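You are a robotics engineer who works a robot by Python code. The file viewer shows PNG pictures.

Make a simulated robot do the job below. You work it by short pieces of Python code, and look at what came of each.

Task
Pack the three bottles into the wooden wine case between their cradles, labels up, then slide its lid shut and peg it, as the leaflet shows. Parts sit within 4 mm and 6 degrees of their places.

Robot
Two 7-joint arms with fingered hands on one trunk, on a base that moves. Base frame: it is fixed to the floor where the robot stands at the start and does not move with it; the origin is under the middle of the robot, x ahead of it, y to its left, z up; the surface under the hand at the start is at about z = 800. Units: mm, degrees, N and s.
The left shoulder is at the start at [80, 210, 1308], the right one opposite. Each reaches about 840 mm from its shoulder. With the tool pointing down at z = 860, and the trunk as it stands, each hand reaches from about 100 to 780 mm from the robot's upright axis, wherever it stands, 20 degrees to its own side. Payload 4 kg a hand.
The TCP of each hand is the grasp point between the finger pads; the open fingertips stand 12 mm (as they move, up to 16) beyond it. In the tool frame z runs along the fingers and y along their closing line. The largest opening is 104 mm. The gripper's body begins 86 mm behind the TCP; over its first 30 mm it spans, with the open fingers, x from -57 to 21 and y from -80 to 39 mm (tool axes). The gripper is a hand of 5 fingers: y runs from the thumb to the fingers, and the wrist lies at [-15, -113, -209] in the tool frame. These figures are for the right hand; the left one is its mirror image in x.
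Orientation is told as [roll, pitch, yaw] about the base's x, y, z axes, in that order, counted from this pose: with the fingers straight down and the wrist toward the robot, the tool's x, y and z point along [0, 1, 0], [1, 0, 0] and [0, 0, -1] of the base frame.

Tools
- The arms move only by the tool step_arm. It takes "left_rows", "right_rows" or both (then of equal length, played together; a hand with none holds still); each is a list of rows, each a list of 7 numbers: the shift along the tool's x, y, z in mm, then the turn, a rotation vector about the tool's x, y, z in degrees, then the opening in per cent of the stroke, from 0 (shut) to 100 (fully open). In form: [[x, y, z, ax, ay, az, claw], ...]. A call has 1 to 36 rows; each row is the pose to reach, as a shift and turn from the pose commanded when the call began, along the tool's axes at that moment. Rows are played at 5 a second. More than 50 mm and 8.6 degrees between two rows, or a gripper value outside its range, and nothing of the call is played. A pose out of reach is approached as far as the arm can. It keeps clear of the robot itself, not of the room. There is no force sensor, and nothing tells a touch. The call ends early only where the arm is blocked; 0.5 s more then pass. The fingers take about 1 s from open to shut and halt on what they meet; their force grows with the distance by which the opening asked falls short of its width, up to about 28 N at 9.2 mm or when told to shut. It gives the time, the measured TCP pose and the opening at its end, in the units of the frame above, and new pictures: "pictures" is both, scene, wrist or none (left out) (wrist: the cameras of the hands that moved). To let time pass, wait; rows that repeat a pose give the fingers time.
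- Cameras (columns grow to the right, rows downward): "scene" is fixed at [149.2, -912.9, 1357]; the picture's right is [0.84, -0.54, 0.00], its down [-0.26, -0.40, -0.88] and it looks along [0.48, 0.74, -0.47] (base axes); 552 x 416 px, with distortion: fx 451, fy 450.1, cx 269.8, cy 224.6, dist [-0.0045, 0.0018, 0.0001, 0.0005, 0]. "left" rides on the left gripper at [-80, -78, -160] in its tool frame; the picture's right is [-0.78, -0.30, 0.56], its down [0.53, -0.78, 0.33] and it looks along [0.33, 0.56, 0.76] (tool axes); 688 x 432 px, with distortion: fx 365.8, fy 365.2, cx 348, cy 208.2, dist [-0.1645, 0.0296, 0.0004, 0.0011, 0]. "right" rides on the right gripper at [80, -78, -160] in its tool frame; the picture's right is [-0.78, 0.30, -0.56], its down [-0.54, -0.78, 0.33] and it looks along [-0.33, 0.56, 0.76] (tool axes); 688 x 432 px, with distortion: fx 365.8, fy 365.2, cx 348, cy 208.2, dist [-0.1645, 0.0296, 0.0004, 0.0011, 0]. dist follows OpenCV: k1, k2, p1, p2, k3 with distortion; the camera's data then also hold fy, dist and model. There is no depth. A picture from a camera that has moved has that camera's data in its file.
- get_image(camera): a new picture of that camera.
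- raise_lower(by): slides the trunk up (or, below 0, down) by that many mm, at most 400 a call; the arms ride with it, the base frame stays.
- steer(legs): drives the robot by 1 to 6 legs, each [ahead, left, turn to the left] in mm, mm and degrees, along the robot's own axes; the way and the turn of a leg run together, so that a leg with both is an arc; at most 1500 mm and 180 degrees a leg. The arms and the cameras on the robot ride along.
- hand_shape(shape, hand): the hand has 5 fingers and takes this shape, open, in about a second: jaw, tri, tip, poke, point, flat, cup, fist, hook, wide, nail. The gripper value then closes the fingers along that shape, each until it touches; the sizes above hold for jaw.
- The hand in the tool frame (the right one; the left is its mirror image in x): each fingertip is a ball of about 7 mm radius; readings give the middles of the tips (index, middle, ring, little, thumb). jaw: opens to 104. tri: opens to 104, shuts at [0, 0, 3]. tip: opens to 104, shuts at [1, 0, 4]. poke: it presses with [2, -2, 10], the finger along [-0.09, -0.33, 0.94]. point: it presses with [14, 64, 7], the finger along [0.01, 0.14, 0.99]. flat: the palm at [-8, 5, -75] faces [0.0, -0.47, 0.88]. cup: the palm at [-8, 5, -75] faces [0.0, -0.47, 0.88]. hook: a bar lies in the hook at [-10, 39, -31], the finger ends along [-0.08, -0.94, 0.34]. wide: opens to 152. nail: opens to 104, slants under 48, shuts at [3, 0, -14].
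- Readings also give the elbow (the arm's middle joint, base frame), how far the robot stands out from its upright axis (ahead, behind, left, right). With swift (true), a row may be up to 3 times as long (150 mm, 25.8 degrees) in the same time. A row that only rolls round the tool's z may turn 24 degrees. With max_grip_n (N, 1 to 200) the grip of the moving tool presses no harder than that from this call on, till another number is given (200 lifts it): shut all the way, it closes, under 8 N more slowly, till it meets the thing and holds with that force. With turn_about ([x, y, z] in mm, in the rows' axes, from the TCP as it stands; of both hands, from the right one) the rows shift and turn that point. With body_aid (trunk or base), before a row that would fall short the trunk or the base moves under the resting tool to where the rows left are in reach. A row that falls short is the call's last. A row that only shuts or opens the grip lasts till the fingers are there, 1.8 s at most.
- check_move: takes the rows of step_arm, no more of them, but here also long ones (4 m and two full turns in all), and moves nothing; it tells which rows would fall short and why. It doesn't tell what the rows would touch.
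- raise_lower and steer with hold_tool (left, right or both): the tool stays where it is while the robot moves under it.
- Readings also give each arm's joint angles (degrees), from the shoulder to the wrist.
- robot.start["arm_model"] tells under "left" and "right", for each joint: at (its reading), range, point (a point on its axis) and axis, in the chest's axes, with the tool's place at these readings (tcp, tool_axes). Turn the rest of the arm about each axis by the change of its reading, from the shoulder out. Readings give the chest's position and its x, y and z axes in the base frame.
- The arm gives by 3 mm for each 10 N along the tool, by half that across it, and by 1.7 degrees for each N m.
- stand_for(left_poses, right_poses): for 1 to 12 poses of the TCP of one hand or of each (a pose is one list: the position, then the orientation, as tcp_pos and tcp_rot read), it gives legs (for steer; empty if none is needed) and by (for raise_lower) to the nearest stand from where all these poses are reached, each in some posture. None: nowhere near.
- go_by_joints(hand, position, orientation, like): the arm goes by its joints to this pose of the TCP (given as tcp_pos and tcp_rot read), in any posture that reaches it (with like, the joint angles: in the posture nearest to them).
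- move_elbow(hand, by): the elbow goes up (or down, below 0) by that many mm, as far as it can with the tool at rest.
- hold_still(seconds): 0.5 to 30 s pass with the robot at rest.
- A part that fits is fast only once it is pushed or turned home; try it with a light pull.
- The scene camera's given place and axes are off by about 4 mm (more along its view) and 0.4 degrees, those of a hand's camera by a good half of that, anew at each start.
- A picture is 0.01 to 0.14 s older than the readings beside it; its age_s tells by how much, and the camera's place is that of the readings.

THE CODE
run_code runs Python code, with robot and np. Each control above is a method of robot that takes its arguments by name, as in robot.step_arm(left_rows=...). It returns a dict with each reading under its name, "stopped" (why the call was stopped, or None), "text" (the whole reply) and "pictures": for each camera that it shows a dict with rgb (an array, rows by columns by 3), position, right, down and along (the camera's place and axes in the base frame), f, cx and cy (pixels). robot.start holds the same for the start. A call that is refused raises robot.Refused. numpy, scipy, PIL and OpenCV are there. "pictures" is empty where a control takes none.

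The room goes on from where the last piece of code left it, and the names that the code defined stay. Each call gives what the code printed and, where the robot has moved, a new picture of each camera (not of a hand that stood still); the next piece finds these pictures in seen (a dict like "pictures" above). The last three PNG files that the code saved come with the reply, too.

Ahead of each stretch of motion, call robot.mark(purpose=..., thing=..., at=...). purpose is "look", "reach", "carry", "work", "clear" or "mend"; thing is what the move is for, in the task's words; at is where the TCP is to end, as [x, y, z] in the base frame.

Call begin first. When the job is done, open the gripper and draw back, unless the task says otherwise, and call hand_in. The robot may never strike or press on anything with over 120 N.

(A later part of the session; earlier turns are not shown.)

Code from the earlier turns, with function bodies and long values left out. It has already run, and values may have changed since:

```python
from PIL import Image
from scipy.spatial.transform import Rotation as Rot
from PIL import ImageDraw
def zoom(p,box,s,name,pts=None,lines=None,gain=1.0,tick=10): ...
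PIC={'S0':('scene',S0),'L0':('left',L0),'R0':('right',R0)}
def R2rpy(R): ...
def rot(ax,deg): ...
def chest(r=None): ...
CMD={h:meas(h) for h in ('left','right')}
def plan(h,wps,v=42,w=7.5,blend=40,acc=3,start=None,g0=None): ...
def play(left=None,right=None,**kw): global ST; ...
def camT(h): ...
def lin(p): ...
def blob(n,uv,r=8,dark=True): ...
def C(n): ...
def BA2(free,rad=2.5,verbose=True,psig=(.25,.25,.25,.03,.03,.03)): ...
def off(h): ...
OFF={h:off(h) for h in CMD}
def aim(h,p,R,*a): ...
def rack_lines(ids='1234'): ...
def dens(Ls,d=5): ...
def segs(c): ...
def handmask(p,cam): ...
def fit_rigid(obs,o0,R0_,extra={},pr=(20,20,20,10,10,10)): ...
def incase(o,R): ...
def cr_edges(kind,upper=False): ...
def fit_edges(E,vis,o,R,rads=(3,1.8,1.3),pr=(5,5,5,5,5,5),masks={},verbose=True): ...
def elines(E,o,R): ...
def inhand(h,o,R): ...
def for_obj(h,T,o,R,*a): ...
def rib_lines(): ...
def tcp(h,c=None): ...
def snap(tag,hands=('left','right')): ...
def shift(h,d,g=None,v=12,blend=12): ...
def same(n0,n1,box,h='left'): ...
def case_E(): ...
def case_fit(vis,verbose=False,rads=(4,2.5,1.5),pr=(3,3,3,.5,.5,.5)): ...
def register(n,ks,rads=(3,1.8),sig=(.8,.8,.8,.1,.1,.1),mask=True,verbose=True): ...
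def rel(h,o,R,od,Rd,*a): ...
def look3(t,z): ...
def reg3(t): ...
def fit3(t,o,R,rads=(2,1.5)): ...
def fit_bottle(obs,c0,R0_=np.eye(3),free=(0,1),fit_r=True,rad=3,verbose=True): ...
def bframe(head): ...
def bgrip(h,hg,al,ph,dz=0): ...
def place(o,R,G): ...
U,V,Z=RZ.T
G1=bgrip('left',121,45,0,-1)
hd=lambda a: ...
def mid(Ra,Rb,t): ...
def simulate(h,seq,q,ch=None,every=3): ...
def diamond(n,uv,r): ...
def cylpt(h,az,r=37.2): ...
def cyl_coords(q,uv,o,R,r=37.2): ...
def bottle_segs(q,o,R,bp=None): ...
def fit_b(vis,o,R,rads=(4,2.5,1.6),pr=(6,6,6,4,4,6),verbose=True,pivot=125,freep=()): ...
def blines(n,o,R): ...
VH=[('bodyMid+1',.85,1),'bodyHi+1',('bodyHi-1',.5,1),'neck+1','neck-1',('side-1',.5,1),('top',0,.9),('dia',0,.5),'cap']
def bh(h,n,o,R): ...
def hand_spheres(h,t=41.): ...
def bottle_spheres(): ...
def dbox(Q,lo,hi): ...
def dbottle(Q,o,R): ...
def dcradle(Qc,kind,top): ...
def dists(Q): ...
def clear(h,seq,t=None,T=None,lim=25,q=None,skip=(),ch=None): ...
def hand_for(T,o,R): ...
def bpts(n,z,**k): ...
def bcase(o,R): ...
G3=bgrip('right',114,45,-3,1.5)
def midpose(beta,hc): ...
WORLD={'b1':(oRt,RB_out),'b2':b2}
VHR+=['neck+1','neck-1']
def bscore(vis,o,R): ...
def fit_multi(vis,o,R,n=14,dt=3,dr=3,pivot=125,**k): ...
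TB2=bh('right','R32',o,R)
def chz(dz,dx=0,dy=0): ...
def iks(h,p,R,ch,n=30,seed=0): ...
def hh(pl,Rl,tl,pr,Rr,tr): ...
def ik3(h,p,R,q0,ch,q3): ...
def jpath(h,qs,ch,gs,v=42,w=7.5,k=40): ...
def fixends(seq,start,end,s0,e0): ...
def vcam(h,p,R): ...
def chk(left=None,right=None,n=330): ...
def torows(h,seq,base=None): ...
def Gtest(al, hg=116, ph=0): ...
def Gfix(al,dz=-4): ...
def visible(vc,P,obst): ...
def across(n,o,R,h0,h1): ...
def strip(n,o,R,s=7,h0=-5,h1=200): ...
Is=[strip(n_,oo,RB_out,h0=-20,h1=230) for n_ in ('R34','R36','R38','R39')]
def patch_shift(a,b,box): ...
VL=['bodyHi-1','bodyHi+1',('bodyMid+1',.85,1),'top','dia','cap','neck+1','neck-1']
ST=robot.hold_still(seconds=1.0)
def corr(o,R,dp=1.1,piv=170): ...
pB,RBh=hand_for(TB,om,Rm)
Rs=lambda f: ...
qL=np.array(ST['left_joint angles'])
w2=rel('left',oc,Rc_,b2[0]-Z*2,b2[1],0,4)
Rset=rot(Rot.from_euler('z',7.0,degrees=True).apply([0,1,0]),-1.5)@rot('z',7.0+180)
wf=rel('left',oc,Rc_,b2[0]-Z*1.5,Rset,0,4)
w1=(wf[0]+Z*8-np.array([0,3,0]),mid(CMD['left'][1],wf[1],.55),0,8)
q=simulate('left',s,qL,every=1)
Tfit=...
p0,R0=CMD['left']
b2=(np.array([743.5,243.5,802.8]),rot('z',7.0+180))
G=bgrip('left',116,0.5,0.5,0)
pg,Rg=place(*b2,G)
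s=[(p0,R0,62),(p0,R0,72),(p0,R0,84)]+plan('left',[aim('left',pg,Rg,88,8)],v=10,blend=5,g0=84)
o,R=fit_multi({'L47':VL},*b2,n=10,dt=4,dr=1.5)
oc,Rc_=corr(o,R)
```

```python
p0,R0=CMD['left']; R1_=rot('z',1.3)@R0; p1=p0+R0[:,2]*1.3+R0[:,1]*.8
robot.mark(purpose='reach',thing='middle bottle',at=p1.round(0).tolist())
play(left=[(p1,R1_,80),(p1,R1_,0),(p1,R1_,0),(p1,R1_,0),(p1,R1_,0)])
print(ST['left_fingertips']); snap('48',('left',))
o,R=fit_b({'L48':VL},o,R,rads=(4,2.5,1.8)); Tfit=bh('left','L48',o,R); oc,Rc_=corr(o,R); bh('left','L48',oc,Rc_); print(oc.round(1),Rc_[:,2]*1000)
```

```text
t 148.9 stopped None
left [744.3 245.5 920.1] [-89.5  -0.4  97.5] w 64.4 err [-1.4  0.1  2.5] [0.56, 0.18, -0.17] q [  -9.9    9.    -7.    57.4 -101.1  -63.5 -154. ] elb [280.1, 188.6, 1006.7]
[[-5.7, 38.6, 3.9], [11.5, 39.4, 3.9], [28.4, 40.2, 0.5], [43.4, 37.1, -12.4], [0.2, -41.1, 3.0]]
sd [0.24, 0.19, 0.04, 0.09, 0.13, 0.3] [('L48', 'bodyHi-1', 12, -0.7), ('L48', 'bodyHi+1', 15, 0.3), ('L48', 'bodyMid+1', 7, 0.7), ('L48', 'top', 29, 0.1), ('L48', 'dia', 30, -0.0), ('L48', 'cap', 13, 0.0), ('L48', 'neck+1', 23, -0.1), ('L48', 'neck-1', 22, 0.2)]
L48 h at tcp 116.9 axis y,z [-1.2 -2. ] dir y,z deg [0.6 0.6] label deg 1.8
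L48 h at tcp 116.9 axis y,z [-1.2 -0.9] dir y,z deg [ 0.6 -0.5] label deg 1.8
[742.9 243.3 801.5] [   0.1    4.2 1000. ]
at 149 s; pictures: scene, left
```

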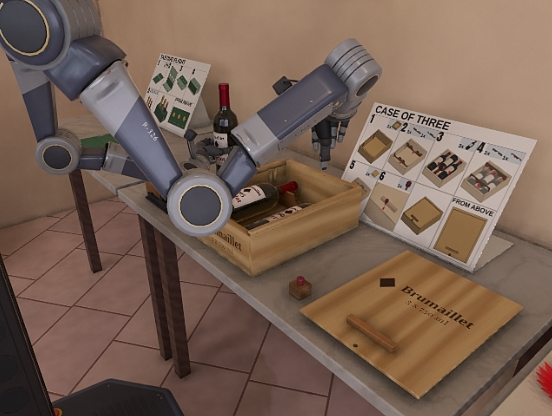

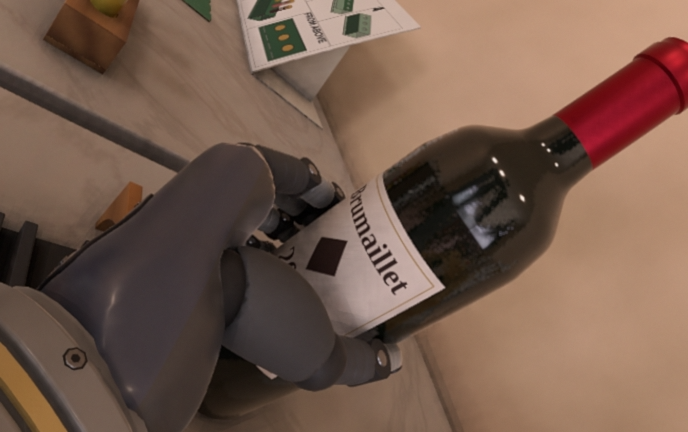

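```python
WORLD.pop('b2',None)
robot.mark(purpose='carry',thing='middle bottle',at=pB.round(0).tolist())
play(left=shift('left',[0,0,22],v=9,blend=5)); snap('49',('left',))
o,R=place(*tcp('left',PIC['L49'][1]),Tfit)
o,R=fit_multi({'L49':VL},o,R,n=10,dt=3,dr=2); Tfit=bh('left','L49',o,R); oc,Rc_=corr(o,R); TB=bh('left','L49',oc,Rc_); print(ST['left_fingertips'])
```

```text
t 150.3 stopped None
left [744.8 244.8 940.2] [-89.4   0.1  97.7] w 54.8 err [-0.9 -0.6  0.6] [0.05, 0.22, 0.03] q [ -10.     7.7   -6.6   63.1  -99.   -62.8 -158.6] elb [270.4, 188.6, 1007.4]
score 15
sd [0.83, 0.75, 1.18, 0.51, 1.36, 0.75] [('L49', 'bodyHi-1', 5, -0.2), ('L49', 'top', 5, -0.2), ('L49', 'dia', 13, 0.2), ('L49', 'neck-1', 4, 0.1)]
L49 h at tcp 117.3 axis y,z [ 0.1 -6.7] dir y,z deg [2.  4.1] label deg 7.7
L49 h at tcp 117.4 axis y,z [ 0.2 -5.7] dir y,z deg [1.9 3. ] label deg 7.8
[[-5.2, 35.5, 4.1], [12.2, 36.5, 3.8], [28.3, 37.9, 0.9], [43.2, 36.3, -11.4], [1.5, -39.0, 3.5]]
at 150 s; pictures: scene, left
```

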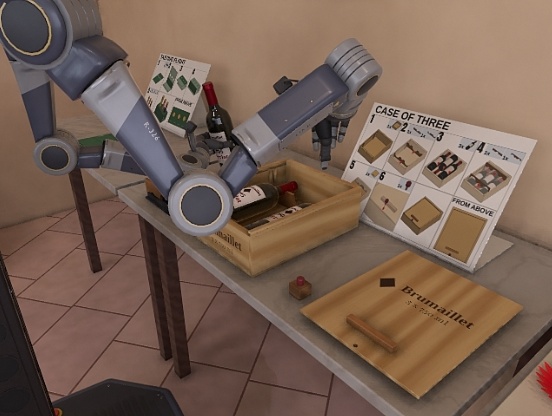

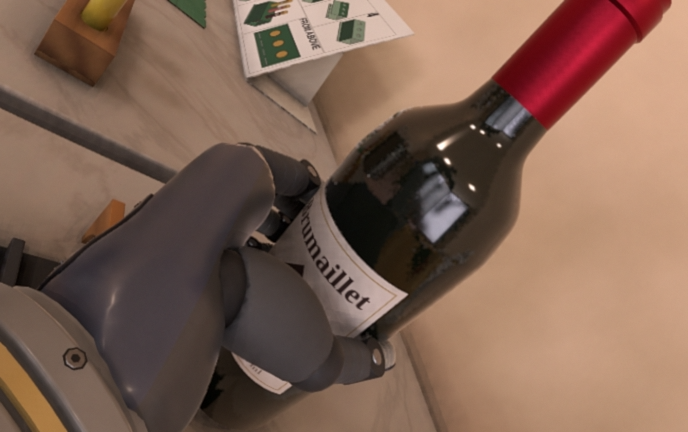

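```python
pt,Rt=tcp('left',PIC['L49'][1]); best=None
VL2=['bodyHi-1','bodyHi+1',('bodyMid+1',.85,1),'top',('side+1',.7,1),'cap','neck+1','neck-1']
for ph in (6,9,12,15,18):
    for dz in (0,5,10):
        G=bgrip('left',120,3,ph,dz); T=(-G[1].T@G[0],G[1].T); o_,R_=place(pt,Rt,T)
        try: o_,R_=fit_b({'L49':VL2},o_,R_,rads=(7,5,3,1.8),verbose=False)
        except Exception as e: continue
        sc=bscore({'L49':VL2},o_,R_)
        if best is None or sc>best[0]: best=(sc,o_,R_)
print(best[0]); o,R=fit_multi({'L49':VL2},best[1],best[2],n=8,dt=2,dr=1.5); Tfit=bh('left','L49',o,R); oc,Rc_=corr(o,R); TB=bh('left','L49',oc,Rc_); print(oc.round(1),Rc_[:,2]*1000)
zoom(C('L49'),(0,0,688,432),2,'a.png',gain=1.5,tick=20,lines=blines('L49',o,R))
for n_ in [k for k in PIC if k[0]=='L']: print(n_,end=' ')
```

```text
108
score 108
sd [0.36, 0.2, 0.07, 0.13, 0.29, 0.35] [('L49', 'bodyHi-1', 9, -0.3), ('L49', 'bodyHi+1', 15, 0.2), ('L49', 'bodyMid+1', 6, 0.6), ('L49', 'top', 31, -0.0), ('L49', 'side+1', 15, 0.0), ('L49', 'cap', 14, 0.0), ('L49', 'neck+1', 28, -0.0), ('L49', 'neck-1', 24, 0.1)]
L49 h at tcp 126.3 axis y,z [ 1.2 -7.5] dir y,z deg [  4.2 -14.1] label deg 13.2
L49 h at tcp 126.1 axis y,z [ 1.4 -6.6] dir y,z deg [  4.  -15.1] label deg 13.4
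[770.1 241.8 816.4] [-258.3   37.3  965.3]
L0 L1 L2 L3 L4 L5 L6 L7 L8 L9 L10 L11 L12 L13 L14 L15 L16 L17 L18 L19 L20 L21 L22 L23 L24 L25 L26 L27 L35 L42 L43 L44 L45 L46 L47 L48 L49
at 150 s; pictures: a.png
```

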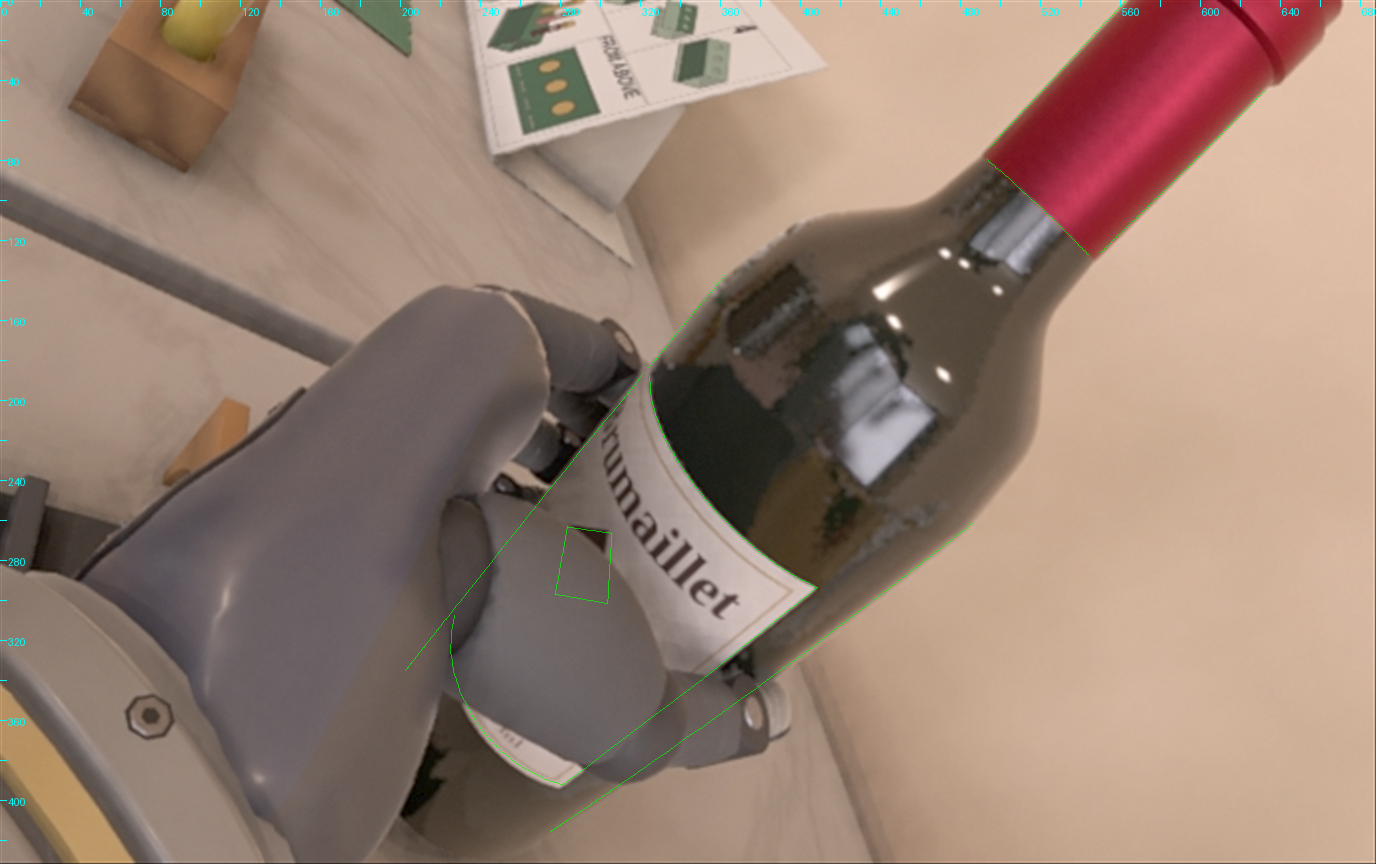

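```python
names=['L15','L16','L17','L18','L19','L20','L21','L22','L23','L24','L25','L26','L27','R26','R27','R28','R29','R30']
I=Image.new('RGB',(4*344,5*216)); d=ImageDraw.Draw(I)
for i,n_ in enumerate(names):
    if n_ in PIC:
        I.paste(Image.fromarray(PIC[n_][1]['rgb']).resize((344,216)),((i%4)*344,(i//4)*216)); h=PIC[n_][0]; p,Rt=tcp(h,PIC[n_][1]); d.text(((i%4)*344+3,(i//4)*216+3),n_+' '+str(p.round())+str(R2rpy(Rt).round()),fill=(0,255,255))
I.save('a.png'); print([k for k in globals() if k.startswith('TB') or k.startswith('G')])
import linecache
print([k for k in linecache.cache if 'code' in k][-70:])
```

```text
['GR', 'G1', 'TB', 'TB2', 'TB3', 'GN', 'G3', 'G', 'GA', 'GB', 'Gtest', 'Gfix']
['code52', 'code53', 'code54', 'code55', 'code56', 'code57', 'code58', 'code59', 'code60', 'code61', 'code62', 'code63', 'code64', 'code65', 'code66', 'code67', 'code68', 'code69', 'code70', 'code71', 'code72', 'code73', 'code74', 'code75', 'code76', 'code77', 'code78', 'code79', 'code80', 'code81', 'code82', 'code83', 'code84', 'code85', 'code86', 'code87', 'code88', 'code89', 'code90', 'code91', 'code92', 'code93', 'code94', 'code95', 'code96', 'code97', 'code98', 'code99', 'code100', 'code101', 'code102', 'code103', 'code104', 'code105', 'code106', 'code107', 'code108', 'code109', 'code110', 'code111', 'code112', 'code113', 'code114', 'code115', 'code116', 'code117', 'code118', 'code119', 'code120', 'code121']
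at 150 s; pictures: a.png
```

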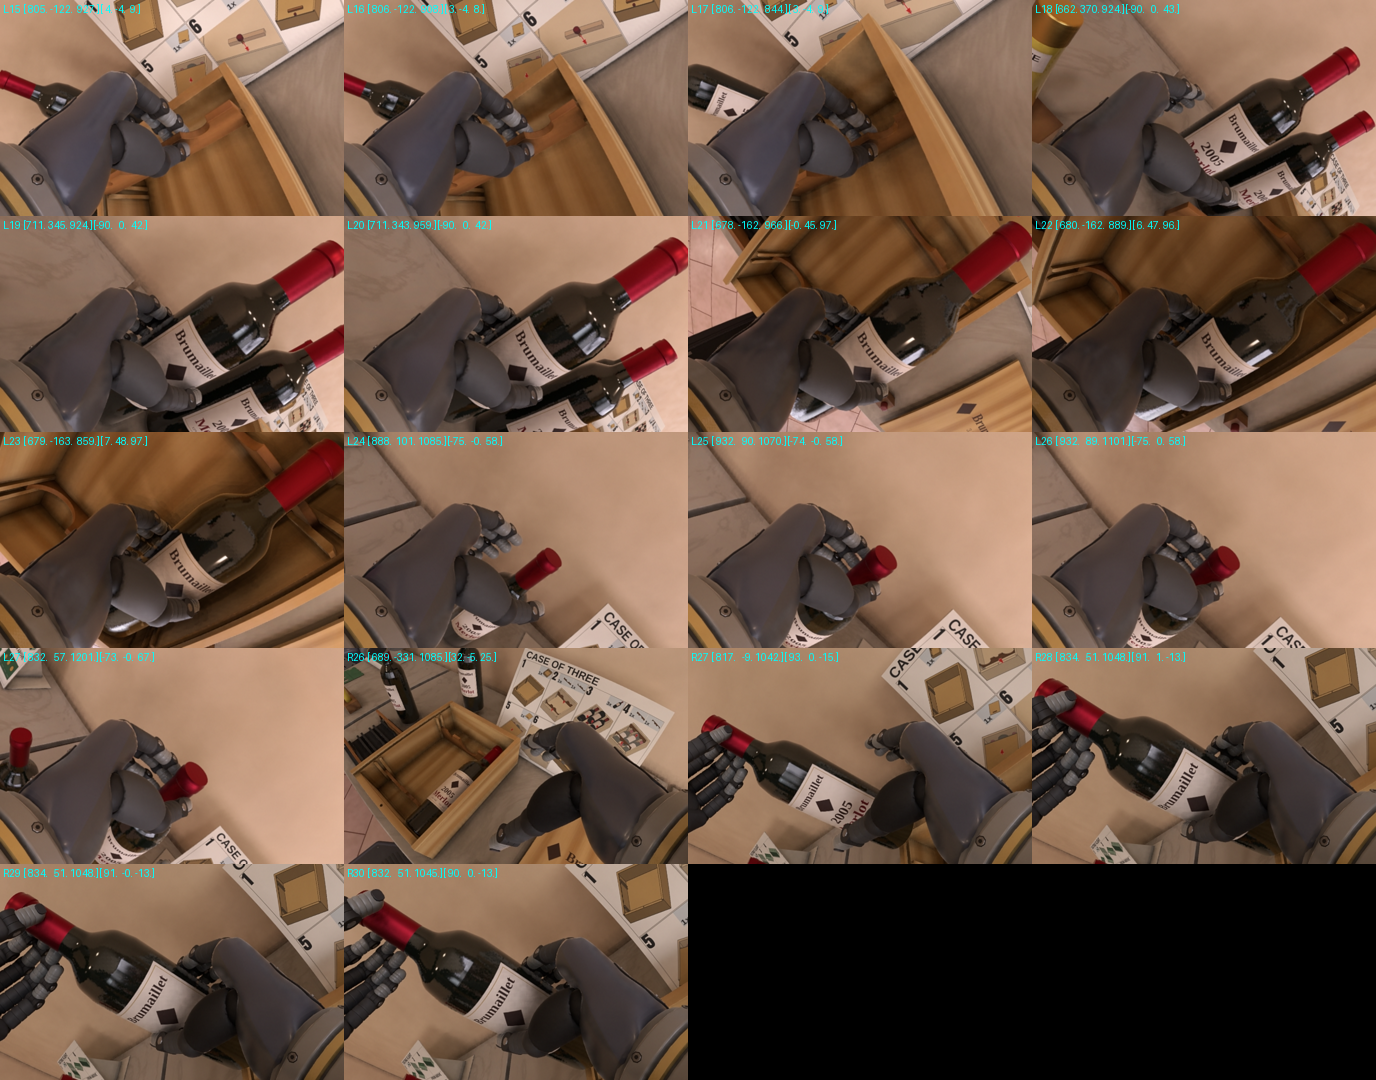

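```python
qL=np.array(ST['left_joint angles']); ch=chest()
for x,y,hd_,res in ((745,246,8,0),(760,246,8,0),(760,246,12,0),(760,246,12,3),(770,246,12,2),(755,255,14,3)):
    bb=(np.array([x,y,802.8]),rot('z',hd_+180)); Rset=rot(rot('z',hd_)@[0,1,0],-res)@bb[1]
    wf=rel('left',oc,Rc_,bb[0]+Z*(34*np.sin(np.radians(res))-2),Rset,0,4)
    q,e=ik3('left',wf[0],wf[1],qL,ch,-7); print(x,y,hd_,res,wf[0].round(),R2rpy(wf[1]).round(1),q.round(1))
    pg,Rg=place(*bb,bgrip('left',117,0.5,1,1)); clear('left',[(pg,Rg,85)],q=qL,lim=25)
```

```text
745 246 8 0 [753. 243. 926.] [-75.   -3.9  85. ] [  -1.9    2.2   -7.    74.8  -90.1  -41.9 -183.2]
1 rows; closest: {('hand', 'c4'): (10.8, 0), ('hand', 'c1'): (15.5, 0), ('arm', 'c1'): (17.4, 0)}
760 246 8 0 [768. 243. 926.] [-75.   -3.9  85. ] [  -1.9    5.1   -7.    72.   -89.8  -41.7 -183.2]
1 rows; closest: {('hand', 'wallL'): (23.6, 0), ('hand', 'c4'): (12.2, 0), ('hand', 'c1'): (23.0, 0), ('arm', 'wallL'): (25.0, 0), ('arm', 'c1'): (24.9, 0)}
760 246 12 0 [768. 244. 926.] [-75.   -3.9  89. ] [  -4.5    7.    -7.    70.   -88.1  -48.1 -183.1]
1 rows; closest: {('hand', 'wallL'): (9.3, 0), ('hand', 'c4'): (11.9, 0), ('arm', 'wallL'): (10.7, 0)}
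760 246 12 3 [762. 242. 928.] [-78.   -4.6  89.2] [  -5.     5.9   -7.    69.2  -93.4  -49.  -176.9]
1 rows; closest: {('hand', 'wallL'): (9.3, 0), ('hand', 'c4'): (11.9, 0), ('arm', 'wallL'): (10.7, 0)}
770 246 12 2 [774. 243. 928.] [-77.   -4.4  89.1] [  -4.8    8.1   -7.    67.5  -91.6  -48.5 -178.8]
1 rows; closest: {('hand', 'wallL'): (8.0, 0), ('hand', 'c4'): (10.7, 0), ('arm', 'wallL'): (9.5, 0)}
755 255 14 3 [757. 251. 928.] [-78.   -4.6  91.2] [  -4.7    5.7   -7.    69.4  -92.9  -50.6 -177.1]
1 rows; closest: {('hand', 'wallL'): (12.0, 0), ('hand', 'c4'): (11.0, 0), ('arm', 'wallL'): (13.4, 0)}
at 150 s; pictures: none, as the robot has not moved
```

```python
hd_=9; bb=(np.array([753,246,802.8]),rot('z',hd_+180)); fw=rot('z',hd_)@[1,0,0]; sd=rot('z',hd_)@[0,1,0]; rim=bb[0]-fw*34
Mt=rot(sd,-6.5); ot,Rt_=rim+Mt@(bb[0]-rim),Mt@bb[1]
wf=rel('left',oc,Rc_,ot-Z*2,Rt_,0,4); w1=(wf[0]+Z*6,mid(CMD['left'][1],wf[1],.7),0,8)
s=plan('left',[w1,wf],v=10,w=4,blend=5); q=simulate('left',s,qL,every=1)
pin=wf[0]+wf[1][:,2]*3.5; arc=[(wf[0]+(rim+rot(sd,a)@(pin-rim)-pin),wf[1],0) for a in (0.8,2.3,4,5.5,6.5)]
simulate('left',arc,q,every=2); clear('left',s+arc,t=41,q=qL,lim=20)
if q[6]>-171.5 and abs(q[2])<20:
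    robot.mark(purpose='mend',thing='middle bottle (stand it down to grip it anew)',at=arc[-1][0].round(0).tolist())
    play(left=s); snap('50',('left',))
    o,R=place(*tcp('left',PIC['L50'][1]),Tfit)
    o,R=fit_multi({'L50':VL2},o,R,n=10,dt=2,dr=2); Tfit=bh('left','L50',o,R); oc,Rc_=corr(o,R); print(oc.round(1),Rc_[:,2]*1000,'rim z',oc[2]-34*np.hypot(*Rc_[:2,2]),ST['left_fingertips'])
```

```text
0 [746. 245. 939.] [ -10.    8.   -7.   63.  -99.  -62. -159.] 0.0 elb [ 274.  188. 1007.] wr [552. 107. 927.]
1 [746. 244. 939.] [  -9.    7.   -6.   64.  -99.  -60. -160.] 0.0 elb [ 270.  189. 1007.] wr [549. 110. 928.]
2 [746. 244. 938.] [  -9.    6.   -6.   65. -100.  -58. -161.] 0.0 elb [ 266.  190. 1007.] wr [547. 113. 929.]
3 [746. 243. 938.] [  -9.    6.   -6.   66. -100.  -57. -163.] 0.0 elb [ 262.  190. 1006.] wr [544. 117. 931.]
4 [746. 242. 937.] [  -8.    5.   -6.   67. -100.  -55. -164.] 0.0 elb [ 259.  191. 1006.] wr [541. 121. 932.]
5 [746. 242. 937.] [  -8.    4.   -6.   68. -101.  -53. -165.] 0.0 elb [ 255.  191. 1006.] wr [539. 124. 934.]
6 [747. 241. 936.] [  -7.    4.   -5.   69. -101.  -51. -166.] 0.0 elb [ 252.  192. 1006.] wr [537. 127. 935.]
7 [747. 241. 935.] [  -7.    3.   -5.   69. -101.  -50. -167.] 0.0 elb [ 250.  192. 1006.] wr [536. 130. 935.]
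8 [747. 241. 934.] [  -7.    3.   -5.   70. -101.  -49. -167.] 0.0 elb [ 249.  192. 1006.] wr [535. 132. 936.]
9 [747. 241. 933.] [  -7.    3.   -5.   70. -102.  -48. -168.] 0.0 elb [ 247.  192. 1006.] wr [533. 134. 936.]
10 [747. 241. 932.] [  -6.    2.   -5.   70. -102.  -47. -168.] 0.0 elb [ 246.  192. 1006.] wr [532. 136. 936.]
11 [747. 241. 931.] [  -6.    2.   -4.   71. -102.  -46. -168.] 0.0 elb [ 244.  192. 1006.] wr [531. 138. 936.]
12 [747. 241. 930.] [  -6.    2.   -4.   71. -102.  -46. -169.] 0.0 elb [ 243.  192. 1006.] wr [531. 139. 936.]
0 [748. 241. 930.] [  -6.    2.   -4.   70. -102.  -46. -168.] 0.0 elb [ 245.  192. 1006.] wr [533. 140. 935.]
2 [755. 242. 928.] [  -6.    4.   -4.   69. -103.  -45. -168.] 0.0 elb [ 252.  191. 1006.] wr [540. 141. 933.]
4 [761. 243. 926.] [  -5.    5.   -4.   67. -103.  -45. -167.] 0.0 elb [ 258.  191. 1006.] wr [545. 142. 932.]
18 rows; closest: {}
t 153.9 stopped None
left [745.7 240.8 931.7] [-80.9  -5.4  86.5] w 54.4 err [-0.9 -0.3  1.6] [0.07, 0.49, 0.05] q [  -5.9    1.3   -4.4   71.9 -101.5  -45.7 -169.6] elb [236.7, 192.5, 1004.6]
score 107
sd [0.38, 0.2, 0.07, 0.13, 0.28, 0.35] [('L50', 'bodyHi-1', 13, -0.1), ('L50', 'bodyHi+1', 15, 0.1), ('L50', 'bodyMid+1', 6, 0.3), ('L50', 'top', 31, -0.0), ('L50', 'side+1', 15, 0.0), ('L50', 'cap', 14, 0.0), ('L50', 'neck+1', 28, -0.0), ('L50', 'neck-1', 22, 0.1)]
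L50 h at tcp 125.7 axis y,z [ 1.  -7.4] dir y,z deg [  5.4 -13.5] label deg 13.8
[751.3 241.9 807.3] [-96.9   1.2 995.3] rim z 804.048307595678 [[-5.2, 35.5, 4.1], [12.2, 36.5, 3.8], [27.9, 38.0, 0.4], [43.0, 35.4, -11.7], [1.2, -38.5, 2.8]]
at 154 s; pictures: scene, left
```

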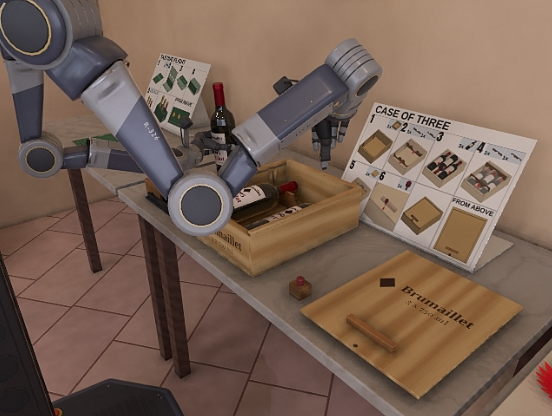

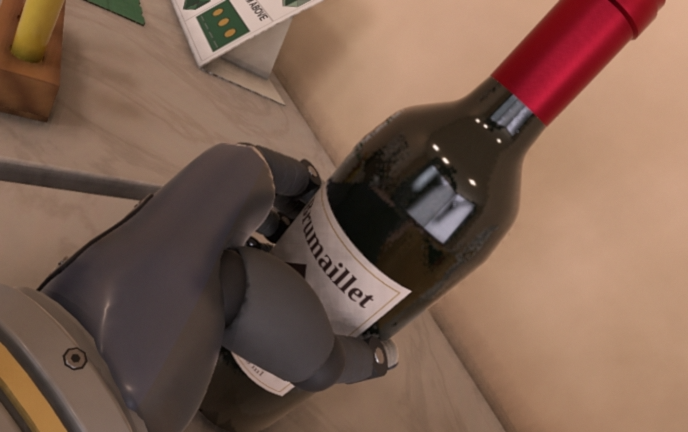

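```python
p0,R0=CMD['left']; pin=p0+R0[:,2]*3.5; rim=oc-fw*34; rim[2]=802.8
arc=[(p0+(rim+rot(sd,a)@(pin-rim)-pin)-Z*.8,R0,0) for a in (0.4,1.6,3.0,4.4,5.4)]
pe=arc[-1][0]
b2=(np.array([*(rim+fw*34)[:2],802.8]),rot('z',np.degrees(np.arctan2(-R[1,0],-R[0,0]))+180)); print(b2[0],np.degrees(np.arctan2(-R[1,0],-R[0,0])))
play(left=arc+[(pe,R0,70),(pe,R0,86)],max_grip_n=5); snap('51',('left',)); print(ST['left_fingertips'])
o,R=fit_multi({'L51':VL2},*b2,n=12,dt=4,dr=1.5); oc,Rc_=corr(o,R); bh('left','L51',oc,Rc_); print(oc.round(1),Rc_[:,2]*1000,np.degrees(np.arctan2(-R[1,0],-R[0,0])))
```

```text
[751.3 241.9 802.8] 9.61706689695183
t 157.2 stopped None
left [757.5 241.7 927.5] [-80.9  -5.5  86.5] w 89.6 err [-0.7 -1.3  1.9] [0.17, 0.48, 0.05] q [  -5.5    3.9   -4.2   68.5 -102.3  -45.3 -168.5] elb [252.7, 191.8, 1009.1]
[[-6.4, 52.6, 4.2], [12.3, 51.0, 4.0], [26.3, 51.8, -0.5], [42.6, 49.8, -15.7], [0.3, -52.8, 2.7]]
score 110
sd [0.39, 0.18, 0.06, 0.1, 0.26, 0.4] [('L51', 'bodyHi-1', 14, -0.3), ('L51', 'bodyHi+1', 15, 0.1), ('L51', 'bodyMid+1', 7, 0.3), ('L51', 'top', 33, -0.0), ('L51', 'side+1', 16, -0.0), ('L51', 'cap', 14, 0.0), ('L51', 'neck+1', 26, -0.0), ('L51', 'neck-1', 26, 0.1)]
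L51 h at tcp 125.5 axis y,z [-0.9 -6.8] dir y,z deg [  5. -10.] label deg 16.6
[752.3 242.4 802.5] [-17.2  -6.9 999.8] 12.895342195264595
at 157 s; pictures: scene, left
```

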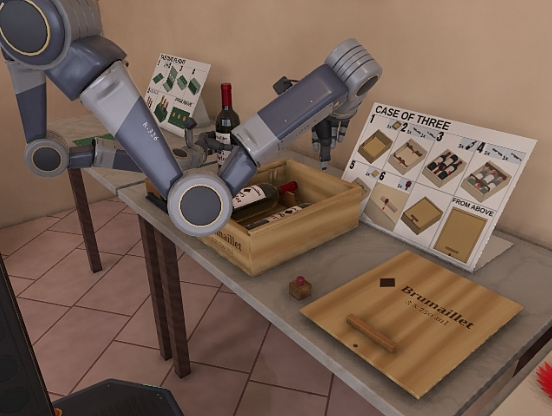

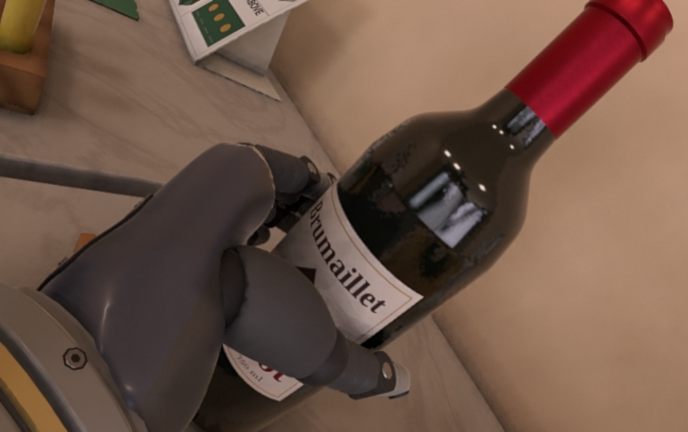

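```python
b2=(np.array([750.3,241.6,802.8]),rot('z',12.2+180)); WORLD['b2']=b2
G=bgrip('left',116,2.5,0.3,0.5); pg,Rg=place(*b2,G); print(pg,R2rpy(Rg))
OFF['left']=(np.array([-1.2,-0.8,1.6]),off('left')[1])
s=plan('left',[aim('left',pg,Rg,88,12)],v=12,w=7,blend=6)
clear('left',s,q=np.array(ST['left_joint angles']),lim=15)
robot.mark(purpose='reach',thing='middle bottle',at=pg.round(0).tolist())
play(left=s,max_grip_n=200); snap('52',('left',))
o,R=fit_multi({'L52':VL},*b2,n=10,dt=3,dr=1.5); oc,Rc_=corr(o,R); bh('left','L52',oc,Rc_); print(oc.round(1),Rc_[:,2]*1000,np.degrees(np.arctan2(-R[1,0],-R[0,0])))
```

```text
[750.8 241.7 918.8] [-89.7   0.   99.7]
5 rows; closest: {('hand', 'b2'): (5.5, 0), ('hand', 'c4'): (6.5, 4), ('hand', 'wallL'): (13.2, 4), ('arm', 'wallL'): (14.6, 4)}
t 158.7 stopped None
left [750.9 242.2 919.5] [-90.2   0.   99.8] w 91.7 err [-1.1 -0.3  2.3] [0.25, -0.06, 0.13] q [ -11.8   12.1   -6.9   53.5  -99.6  -67.4 -153. ] elb [294.4, 183.0, 1008.9]
score 115
sd [0.24, 0.19, 0.04, 0.09, 0.13, 0.3] [('L52', 'bodyHi-1', 13, -0.8), ('L52', 'bodyHi+1', 16, 0.4), ('L52', 'bodyMid+1', 7, 0.6), ('L52', 'top', 30, 0.1), ('L52', 'dia', 30, -0.1), ('L52', 'cap', 13, -0.0), ('L52', 'neck+1', 23, -0.1), ('L52', 'neck-1', 22, 0.2)]
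L52 h at tcp 116.2 axis y,z [-1.2 -2.2] dir y,z deg [0.2 0.2] label deg 1.6
[747.8 239.9 802.2] [  -1.8    4.6 1000. ] 11.548436158849663
at 159 s; pictures: scene, left
```

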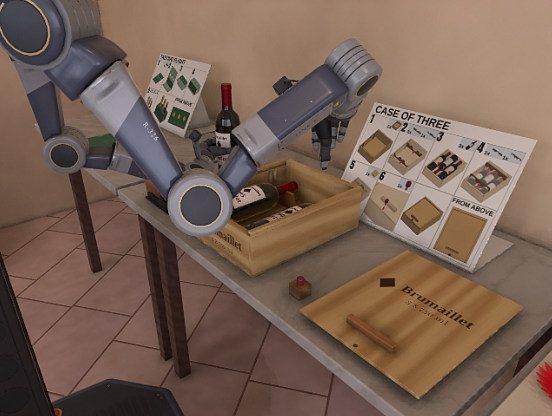

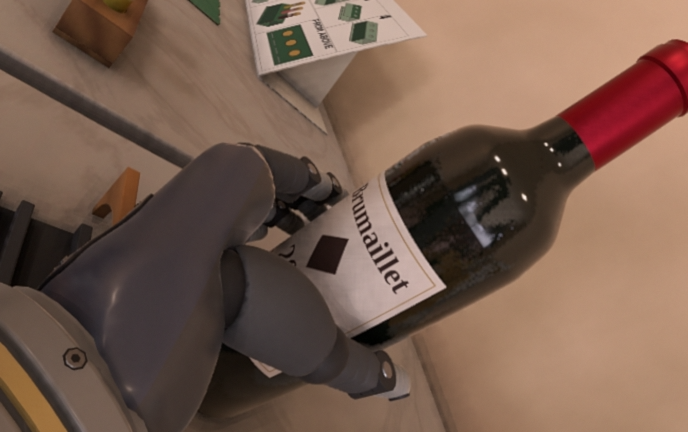

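```python
p0,R0=CMD['left']; p1=p0-R0[:,2]*1.6-R0[:,1]*.8
play(left=[(p1,R0,78),(p1,R0,0)],max_grip_n=200)
def load(h):
    T=np.array(ST[h+'_fingertips']); return round(T[0,1]-T[4,1]-ST[h+'_width'],1)
print(ST['left_fingertips'],load('left'))
for i in range(3):
    if load('left')>18.3 and ST['left_width']<62: break
    ST=robot.hold_still(seconds=1.0); print(ST['left_width'],ST['left_fingertips'],load('left'))
snap('53',('left',))
o,R=fit_b({'L53':VL},o,R,rads=(4,2.5,1.8)); Tfit=bh('left','L53',o,R); oc,Rc_=corr(o,R); bh('left','L53',oc,Rc_); print(oc.round(1),Rc_[:,2]*1000)
```

```text
t 160.5 stopped None
left [748.7 240.8 918.2] [-90.1   0.   99.6] w 66.1 err [-1.9 -0.6  1. ] [0.23, 0.04, -0.07] q [ -11.9   11.7   -6.9   54.1  -99.7  -67.3 -153.3] elb [294.1, 183.0, 1011.2]
[[-6.0, 39.3, 4.0], [10.6, 40.9, 3.2], [27.5, 41.8, 0.1], [43.0, 39.0, -11.5], [-0.3, -39.5, 3.2]] 12.7
64.8 [[-6.0, 39.3, 4.0], [10.6, 40.9, 3.2], [27.5, 41.8, 0.1], [42.3, 38.1, -12.2], [0.2, -40.8, 3.0]] 15.3
64.7 [[-6.0, 39.3, 4.0], [10.6, 40.9, 3.2], [28.1, 40.8, 0.2], [42.2, 37.4, -13.1], [0.2, -40.8, 3.0]] 15.4
64.7 [[-6.0, 39.3, 4.0], [10.6, 40.9, 3.2], [28.1, 40.8, 0.2], [42.2, 37.4, -13.1], [0.2, -40.8, 3.0]] 15.4
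sd [0.24, 0.19, 0.04, 0.09, 0.13, 0.3] [('L53', 'bodyHi-1', 13, -0.9), ('L53', 'bodyHi+1', 15, 0.4), ('L53', 'bodyMid+1', 7, 0.6), ('L53', 'top', 29, 0.1), ('L53', 'dia', 30, -0.0), ('L53', 'cap', 13, -0.0), ('L53', 'neck+1', 23, -0.0), ('L53', 'neck-1', 22, 0.1)]
L53 h at tcp 116.4 axis y,z [-0.9 -1.7] dir y,z deg [0.5 1.2] label deg 2.2
L53 h at tcp 116.4 axis y,z [-0.8 -0.7] dir y,z deg [0.4 0.1] label deg 2.2
[748.2 239.3 802.3] [   0.6    3.3 1000. ]
at 163 s; pictures: scene, left
```

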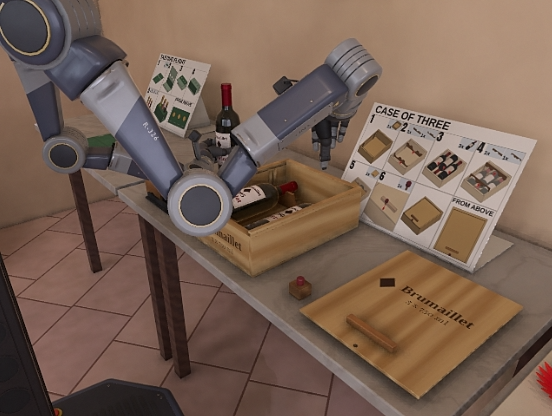

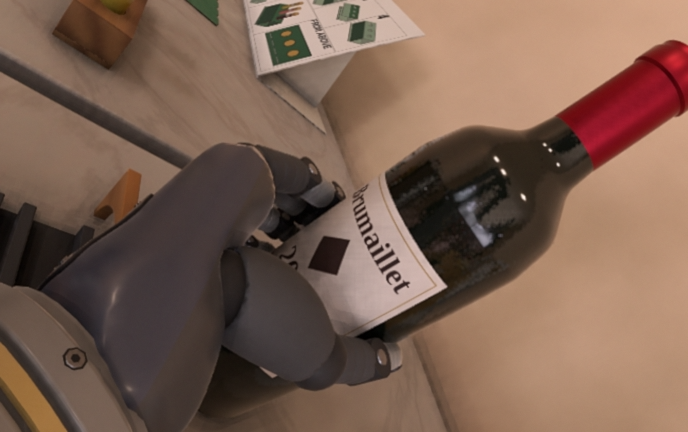

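```python
p0,R0=CMD['left']; p1=p0+R0[:,2]*1.5+Z*1.5
play(left=[(p1,R0,45),(p1,R0,0)],max_grip_n=200); print(ST['left_fingertips'],load('left'))
print(ST['text'][:200]); snap('54',('left',))
o,R=fit_b({'L54':VL},o,R,rads=(4,2.5,1.8)); Tfit=bh('left','L54',o,R); oc,Rc_=corr(o,R); bh('left','L54',oc,Rc_); print(oc.round(1),Rc_[:,2]*1000)
```

```text
t 163.9 stopped None
left [748.9 241.2 918.3] [-89.8  -0.2  99.7] w 64.4 err [-3.1 -0.5 -0.4] [0.38, 0.37, 0.03] q [ -11.9   11.7   -6.9   54.1  -99.5  -67.3 -153.6] elb [294.1, 183.0, 1011.2]
[[-6.0, 39.3, 4.0], [10.6, 40.9, 3.2], [28.1, 40.8, 0.2], [42.2, 37.4, -13.1], [0.2, -40.8, 3.0]] 15.7
time: 163.9
left_tcp_pos: [748.9, 241.2, 918.3]
left_tcp_rot: [-89.8, -0.2, 99.7]
left_width: 64.4
left_shape: jaw
left_fingertips: [[-6.0, 39.3, 4.0], [10.6, 40.9, 3.2], [28.1, 40.8, 0.2], [42.2, 37.
sd [0.24, 0.19, 0.04, 0.09, 0.13, 0.3] [('L54', 'bodyHi-1', 11, -0.8), ('L54', 'bodyHi+1', 15, 0.5), ('L54', 'bodyMid+1', 7, 0.6), ('L54', 'top', 30, 0.1), ('L54', 'dia', 30, -0.1), ('L54', 'cap', 13, -0.0), ('L54', 'neck+1', 23, -0.0), ('L54', 'neck-1', 22, 0.1)]
L54 h at tcp 116.6 axis y,z [-0.9 -1.9] dir y,z deg [0.4 1.1] label deg 2.5
L54 h at tcp 116.7 axis y,z [-0.9 -0.9] dir y,z deg [ 0.4 -0. ] label deg 2.5
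[748.2 240.7 801.7] [   0.     1.5 1000. ]
at 164 s; pictures: scene
```

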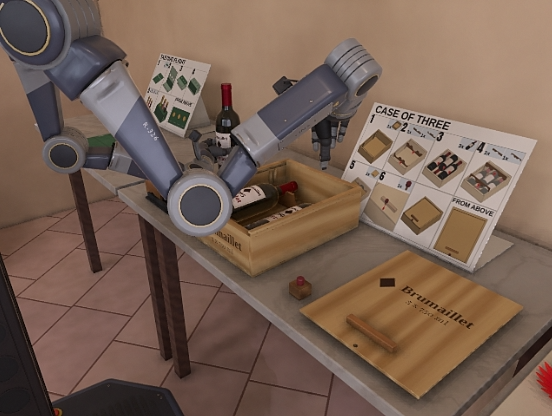

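```python
p0,R0=CMD['left']; p1=p0-R0[:,2]*1.0
play(left=[(p1+Z*d,R0,0) for d in (.8,1.6,2.4,3.2,4.0)]); print(ST['left_fingertips'],load('left')); snap('55',('left',))
o,R=place(*tcp('left',PIC['L55'][1]),Tfit)
o,R=fit_multi({'L55':VL},o,R,n=8,dt=3,dr=2); Tfit=bh('left','L55',o,R); oc,Rc_=corr(o,R); bh('left','L55',oc,Rc_); print(oc.round(1),Rc_[:,2]*1000)
```

```text
t 165.1 stopped None
left [749.4 241.4 920.4] [-89.8   0.2  99.8] w 64.0 err [-1.6 -0.1 -2.3] [-0.02, 0.3, 0.13] q [ -12.    11.4   -6.8   55.2  -98.9  -67.2 -154.3] elb [290.5, 181.6, 1009.0]
[[-5.4, 38.1, 4.0], [12.1, 39.3, 4.7], [28.1, 40.8, 0.2], [43.9, 37.1, -13.1], [2.0, -41.4, 2.4]] 15.5
score 117
sd [0.24, 0.19, 0.04, 0.09, 0.13, 0.3] [('L55', 'bodyHi-1', 14, -0.8), ('L55', 'bodyHi+1', 15, 0.4), ('L55', 'bodyMid+1', 7, 0.7), ('L55', 'top', 30, 0.1), ('L55', 'dia', 30, -0.0), ('L55', 'cap', 13, 0.0), ('L55', 'neck+1', 23, -0.0), ('L55', 'neck-1', 23, 0.1)]
L55 h at tcp 118.4 axis y,z [-1.3 -2. ] dir y,z deg [-0.2  0.8] label deg 2.8
L55 h at tcp 118.4 axis y,z [-1.3 -1. ] dir y,z deg [-0.2 -0.3] label deg 2.8
[748.4 239.5 802.4] [  -0.5   -3.6 1000. ]
at 165 s; pictures: scene
```

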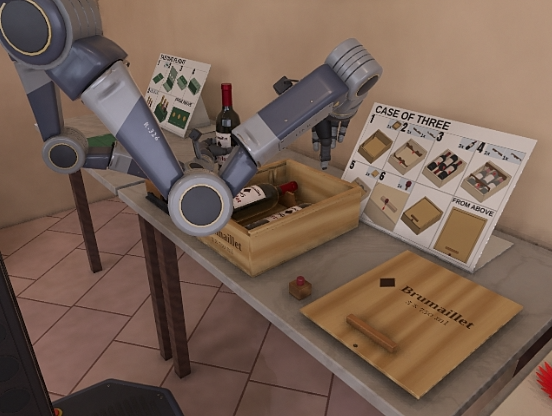

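```python
print(G1,G3)
for n_ in ('L19','L20','L21','L22'):
    pt,Rt=tcp('left',PIC[n_][1]); o_,R_=place(pt,Rt,(-G1[1].T@G1[0],G1[1].T))
    o_,R_=fit_multi({n_:VH},o_,R_,n=12,dt=3,dr=3,verbose=False); bh('left',n_,*corr(o_,R_))
for n_ in ('R28','R29','R30','R31'):
    pt,Rt=tcp('right',PIC[n_][1]); o_,R_=place(pt,Rt,TB2)
    o_,R_=fit_multi({n_:VHR[:-2]},o_,R_,n=10,dt=3,dr=2,verbose=False); bh('right',n_,o_,R_)
Is=[zoom(C(n_),(200,130,420,400),3,None,gain=1.7) for n_ in ('L20','L55')]
I=Image.new('RGB',(1320,810)); I.paste(Is[0],(0,0)); I.paste(Is[1],(660,0)); I.save('a.png')
```

```text
(array([  0.7,  -0.7, 121. ]), array([[-0. , -0.7, -0.7],
       [ 0. , -0.7,  0.7],
       [-1. ,  0. ,  0. ]])) (array([ -1.1,  -1.1, 114. ]), array([[ 0. , -0.7, -0.7],
       [ 0. ,  0.7, -0.7],
       [ 1. ,  0. ,  0.1]]))
Traceback (most recent call last):
  File "code130", line 4, in <module>
    o_,R_=fit_multi({n_:VH},o_,R_,n=12,dt=3,dr=3,verbose=False); bh('left',n_,*corr(o_,R_))
          ~~~~~~~~~^^^^^^^^^^^^^^^^^^^^^^^^^^^^^^^^^^^^^^^^^^^^
  File "code70", line 22, in fit_multi
    print('score',best[0]); return fit_b(vis,best[1],best[2],rads=(2.5,1.8),pivot=pivot,**k)
                  ~~~~^^^
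TypeError: 'NoneType' object is not subscriptable
at 165 s; pictures: none, as the robot has not moved
```

```python
import io,contextlib
def quiet(f,*a,**k):
    with contextlib.redirect_stdout(io.StringIO()): return f(*a,**k)
for n_ in ('L19','L20','L21','L22'):
    pt,Rt=tcp('left',PIC[n_][1]); o_,R_=place(pt,Rt,(-G1[1].T@G1[0],G1[1].T))
    o_,R_=quiet(fit_multi,{n_:VH},o_,R_,n=12,dt=3,dr=3); bh('left',n_,o_,R_)
for n_ in ('R28','R29','R30','R31'):
    pt,Rt=tcp('right',PIC[n_][1]); o_,R_=place(pt,Rt,TB2)
    o_,R_=quiet(fit_multi,{n_:VHR[:-2]},o_,R_,n=10,dt=3,dr=2); bh('right',n_,o_,R_)
Is=[zoom(C(n_),(200,130,420,400),3,None,gain=1.7) for n_ in ('L20','L55')]
I=Image.new('RGB',(1320,810)); I.paste(Is[0],(0,0)); I.paste(Is[1],(660,0)); I.save('a.png')
```

```text
L19 h at tcp 121.9 axis y,z [ 0.1 -0.1] dir y,z deg [0.6 1.2] label deg 44.0
L20 h at tcp 124.0 axis y,z [ 1.  -0.6] dir y,z deg [ 0.3 -0.4] label deg 44.6
L21 h at tcp 123.9 axis y,z [-3.4 -2. ] dir y,z deg [1.5 3.5] label deg 37.2
L22 h at tcp 122.1 axis y,z [-1.4 -7.9] dir y,z deg [6.9 8.4] label deg 50.8
R28 h at tcp 115.6 axis y,z [-2.6  3.7] dir y,z deg [-0.6 -0.8] label deg 43.2
R29 h at tcp 114.9 axis y,z [-1.2 -0.4] dir y,z deg [1.2 3.1] label deg 45.1
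R30 h at tcp 117.1 axis y,z [-1.1 -0.5] dir y,z deg [1.  1.6] label deg 45.3
R31 h at tcp 115.7 axis y,z [-1.7 -0.2] dir y,z deg [ 2.3 -0.5] label deg 45.0
at 165 s; pictures: a.png
```

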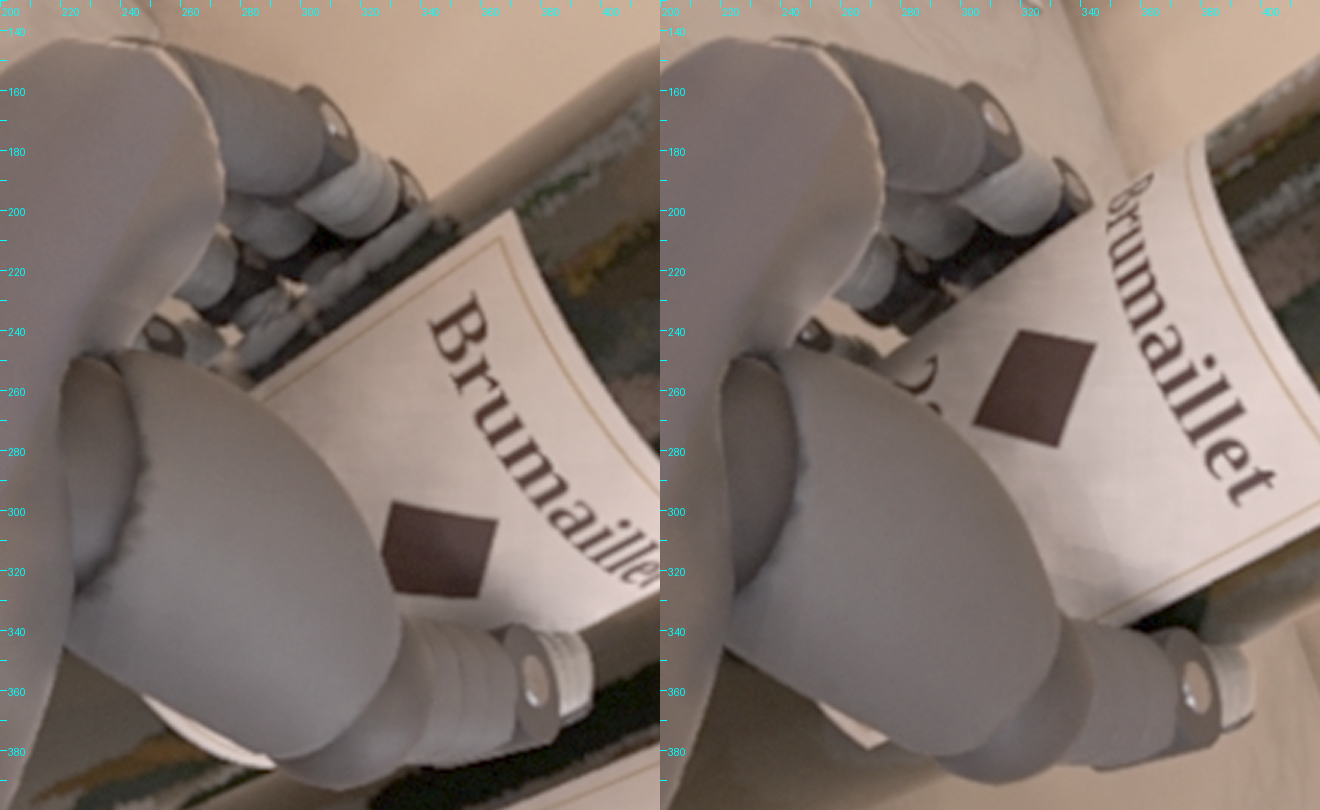

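```python
p0,R0=CMD['left']
robot.mark(purpose='carry',thing='middle bottle',at=pB.round(0).tolist())
play(left=[(p0+Z*d,R0,0) for d in (.8,1.6,2.4,3.2,4.0,4.8)]); print(ST['left_fingertips'],load('left')); snap('56',('left',))
o,R=place(*tcp('left',PIC['L56'][1]),Tfit)
o,R=quiet(fit_multi,{'L56':VL},o,R,n=10,dt=3,dr=3); print(bscore({'L56':VL},o,R)); Tfit=bh('left','L56',o,R); oc,Rc_=corr(o,R); bh('left','L56',oc,Rc_); print(oc.round(1),Rc_[:,2]*1000)
```

```text
t 166.7 stopped None
left [750.9 242.  926.4] [-90.    0.   99.8] w 59.6 err [-0.1  0.5 -1.1] [0.21, 0.14, 0.13] q [ -12.    11.2   -6.8   56.2  -98.9  -67.2 -155.1] elb [285.2, 183.7, 1009.5]
[[-5.0, 38.4, 4.0], [10.3, 39.1, 3.7], [28.1, 40.8, 0.2], [43.2, 35.3, -11.4], [1.2, -39.9, 3.7]] 18.7
12
L56 h at tcp 118.0 axis y,z [5.  4.8] dir y,z deg [-1.4 -2.7] label deg 3.6
L56 h at tcp 118.0 axis y,z [5.1 5.8] dir y,z deg [-1.5 -3.8] label deg 3.6
[762.  251.5 807.5] [-60.1 -36.9 997.5]
at 167 s; pictures: scene, left
```

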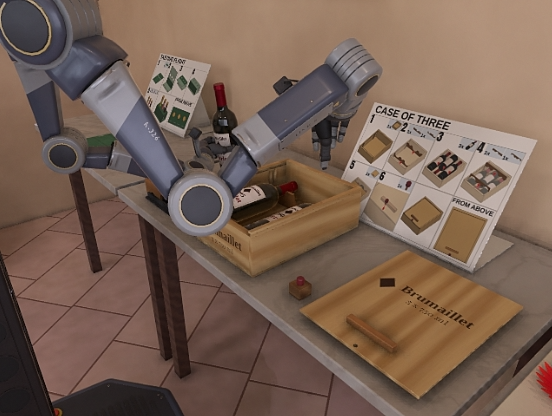

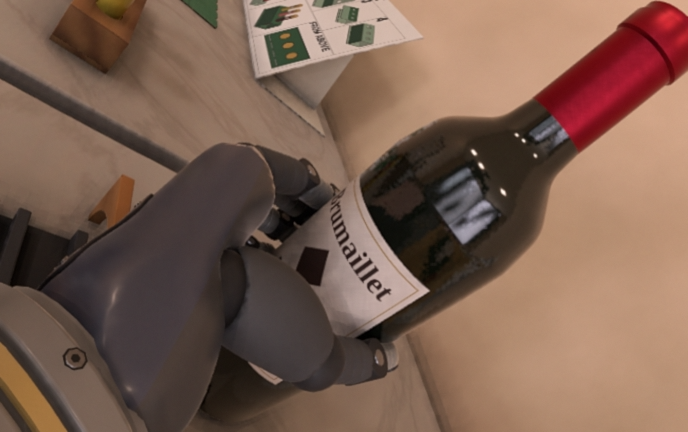

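```python
def fit_hand(n_,vis,h='left',hs=(118,124),phs=(0,4,8,12),dzs=(0,4),al=3):
    pt,Rt=tcp(h,PIC[n_][1]); best=None
    for hg in hs:
      for ph in phs:
        for dz in dzs:
            G=bgrip(h,hg,al,ph,dz); T=(-G[1].T@G[0],G[1].T); o_,R_=place(pt,Rt,T)
            try: o_,R_=fit_b({n_:vis},o_,R_,rads=(7,5,3,1.8),verbose=False)
            except Exception as e: continue
            sc=bscore({n_:vis},o_,R_)
            if best is None or sc>best[0]: best=(sc,o_,R_)
    o_,R_=quiet(fit_multi,{n_:vis},best[1],best[2],n=6,dt=2,dr=1.5); print('score',bscore({n_:vis},o_,R_)); return o_,R_
o,R=fit_hand('L56',VL); Tfit=bh('left','L56',o,R); oc,Rc_=corr(o,R); bh('left','L56',oc,Rc_); print(oc.round(1),Rc_[:,2]*1000,'rim z',oc[2]-34*np.hypot(*Rc_[:2,2]))
```

```text
score 114
L56 h at tcp 120.5 axis y,z [-0.3 -3.9] dir y,z deg [ 1.8 -5.8] label deg 5.6
L56 h at tcp 120.4 axis y,z [-0.2 -2.9] dir y,z deg [ 1.7 -6.9] label deg 5.6
[762.  239.5 805.6] [-122.6    7.9  992.4] rim z 801.4282261190083
at 167 s; pictures: none, as the robot has not moved
```

```python
p0,R0=CMD['left']
play(left=[(p0+Z*d,R0,0) for d in (1,2.5,4.5,7,10,13,15)]); print(ST['left_fingertips'],load('left')); snap('57',('left',))
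o,R=place(*tcp('left',PIC['L57'][1]),Tfit)
o,R=quiet(fit_multi,{'L57':VL},o,R,n=8,dt=2,dr=2); sc=bscore({'L57':VL},o,R); print(sc)
if sc<80: o,R=fit_hand('L57',VL2,phs=(4,8,12,16),dzs=(2,6))
Tfit=bh('left','L57',o,R); oc,Rc_=corr(o,R); TB=bh('left','L57',oc,Rc_); print(oc.round(1),Rc_[:,2]*1000,'rim z',oc[2]-34*np.hypot(*Rc_[:2,2]))
```

```text
t 169.3 stopped None
left [748.4 239.7 943.5] [-90.    0.   99.8] w 55.7 err [-2.6 -1.8  1. ] [0.21, 0.14, 0.13] q [ -12.1   10.1   -6.7   60.9  -97.6  -66.8 -158.8] elb [282.3, 184.9, 1008.9]
[[-4.9, 37.0, 3.9], [11.1, 38.7, 3.6], [28.1, 40.8, 0.2], [43.2, 35.3, -11.4], [-0.4, -39.5, 2.9]] 20.8
10
score 40
L57 h at tcp 126.8 axis y,z [ -6.2 -19.4] dir y,z deg [ 6.  -4.5] label deg 4.6
L57 h at tcp 126.7 axis y,z [ -6.2 -18.5] dir y,z deg [ 5.9 -5.6] label deg 4.7
[746.8 220.8 817. ] [-116.1   84.   989.7] rim z 812.1593618441021
at 169 s; pictures: scene, left
```

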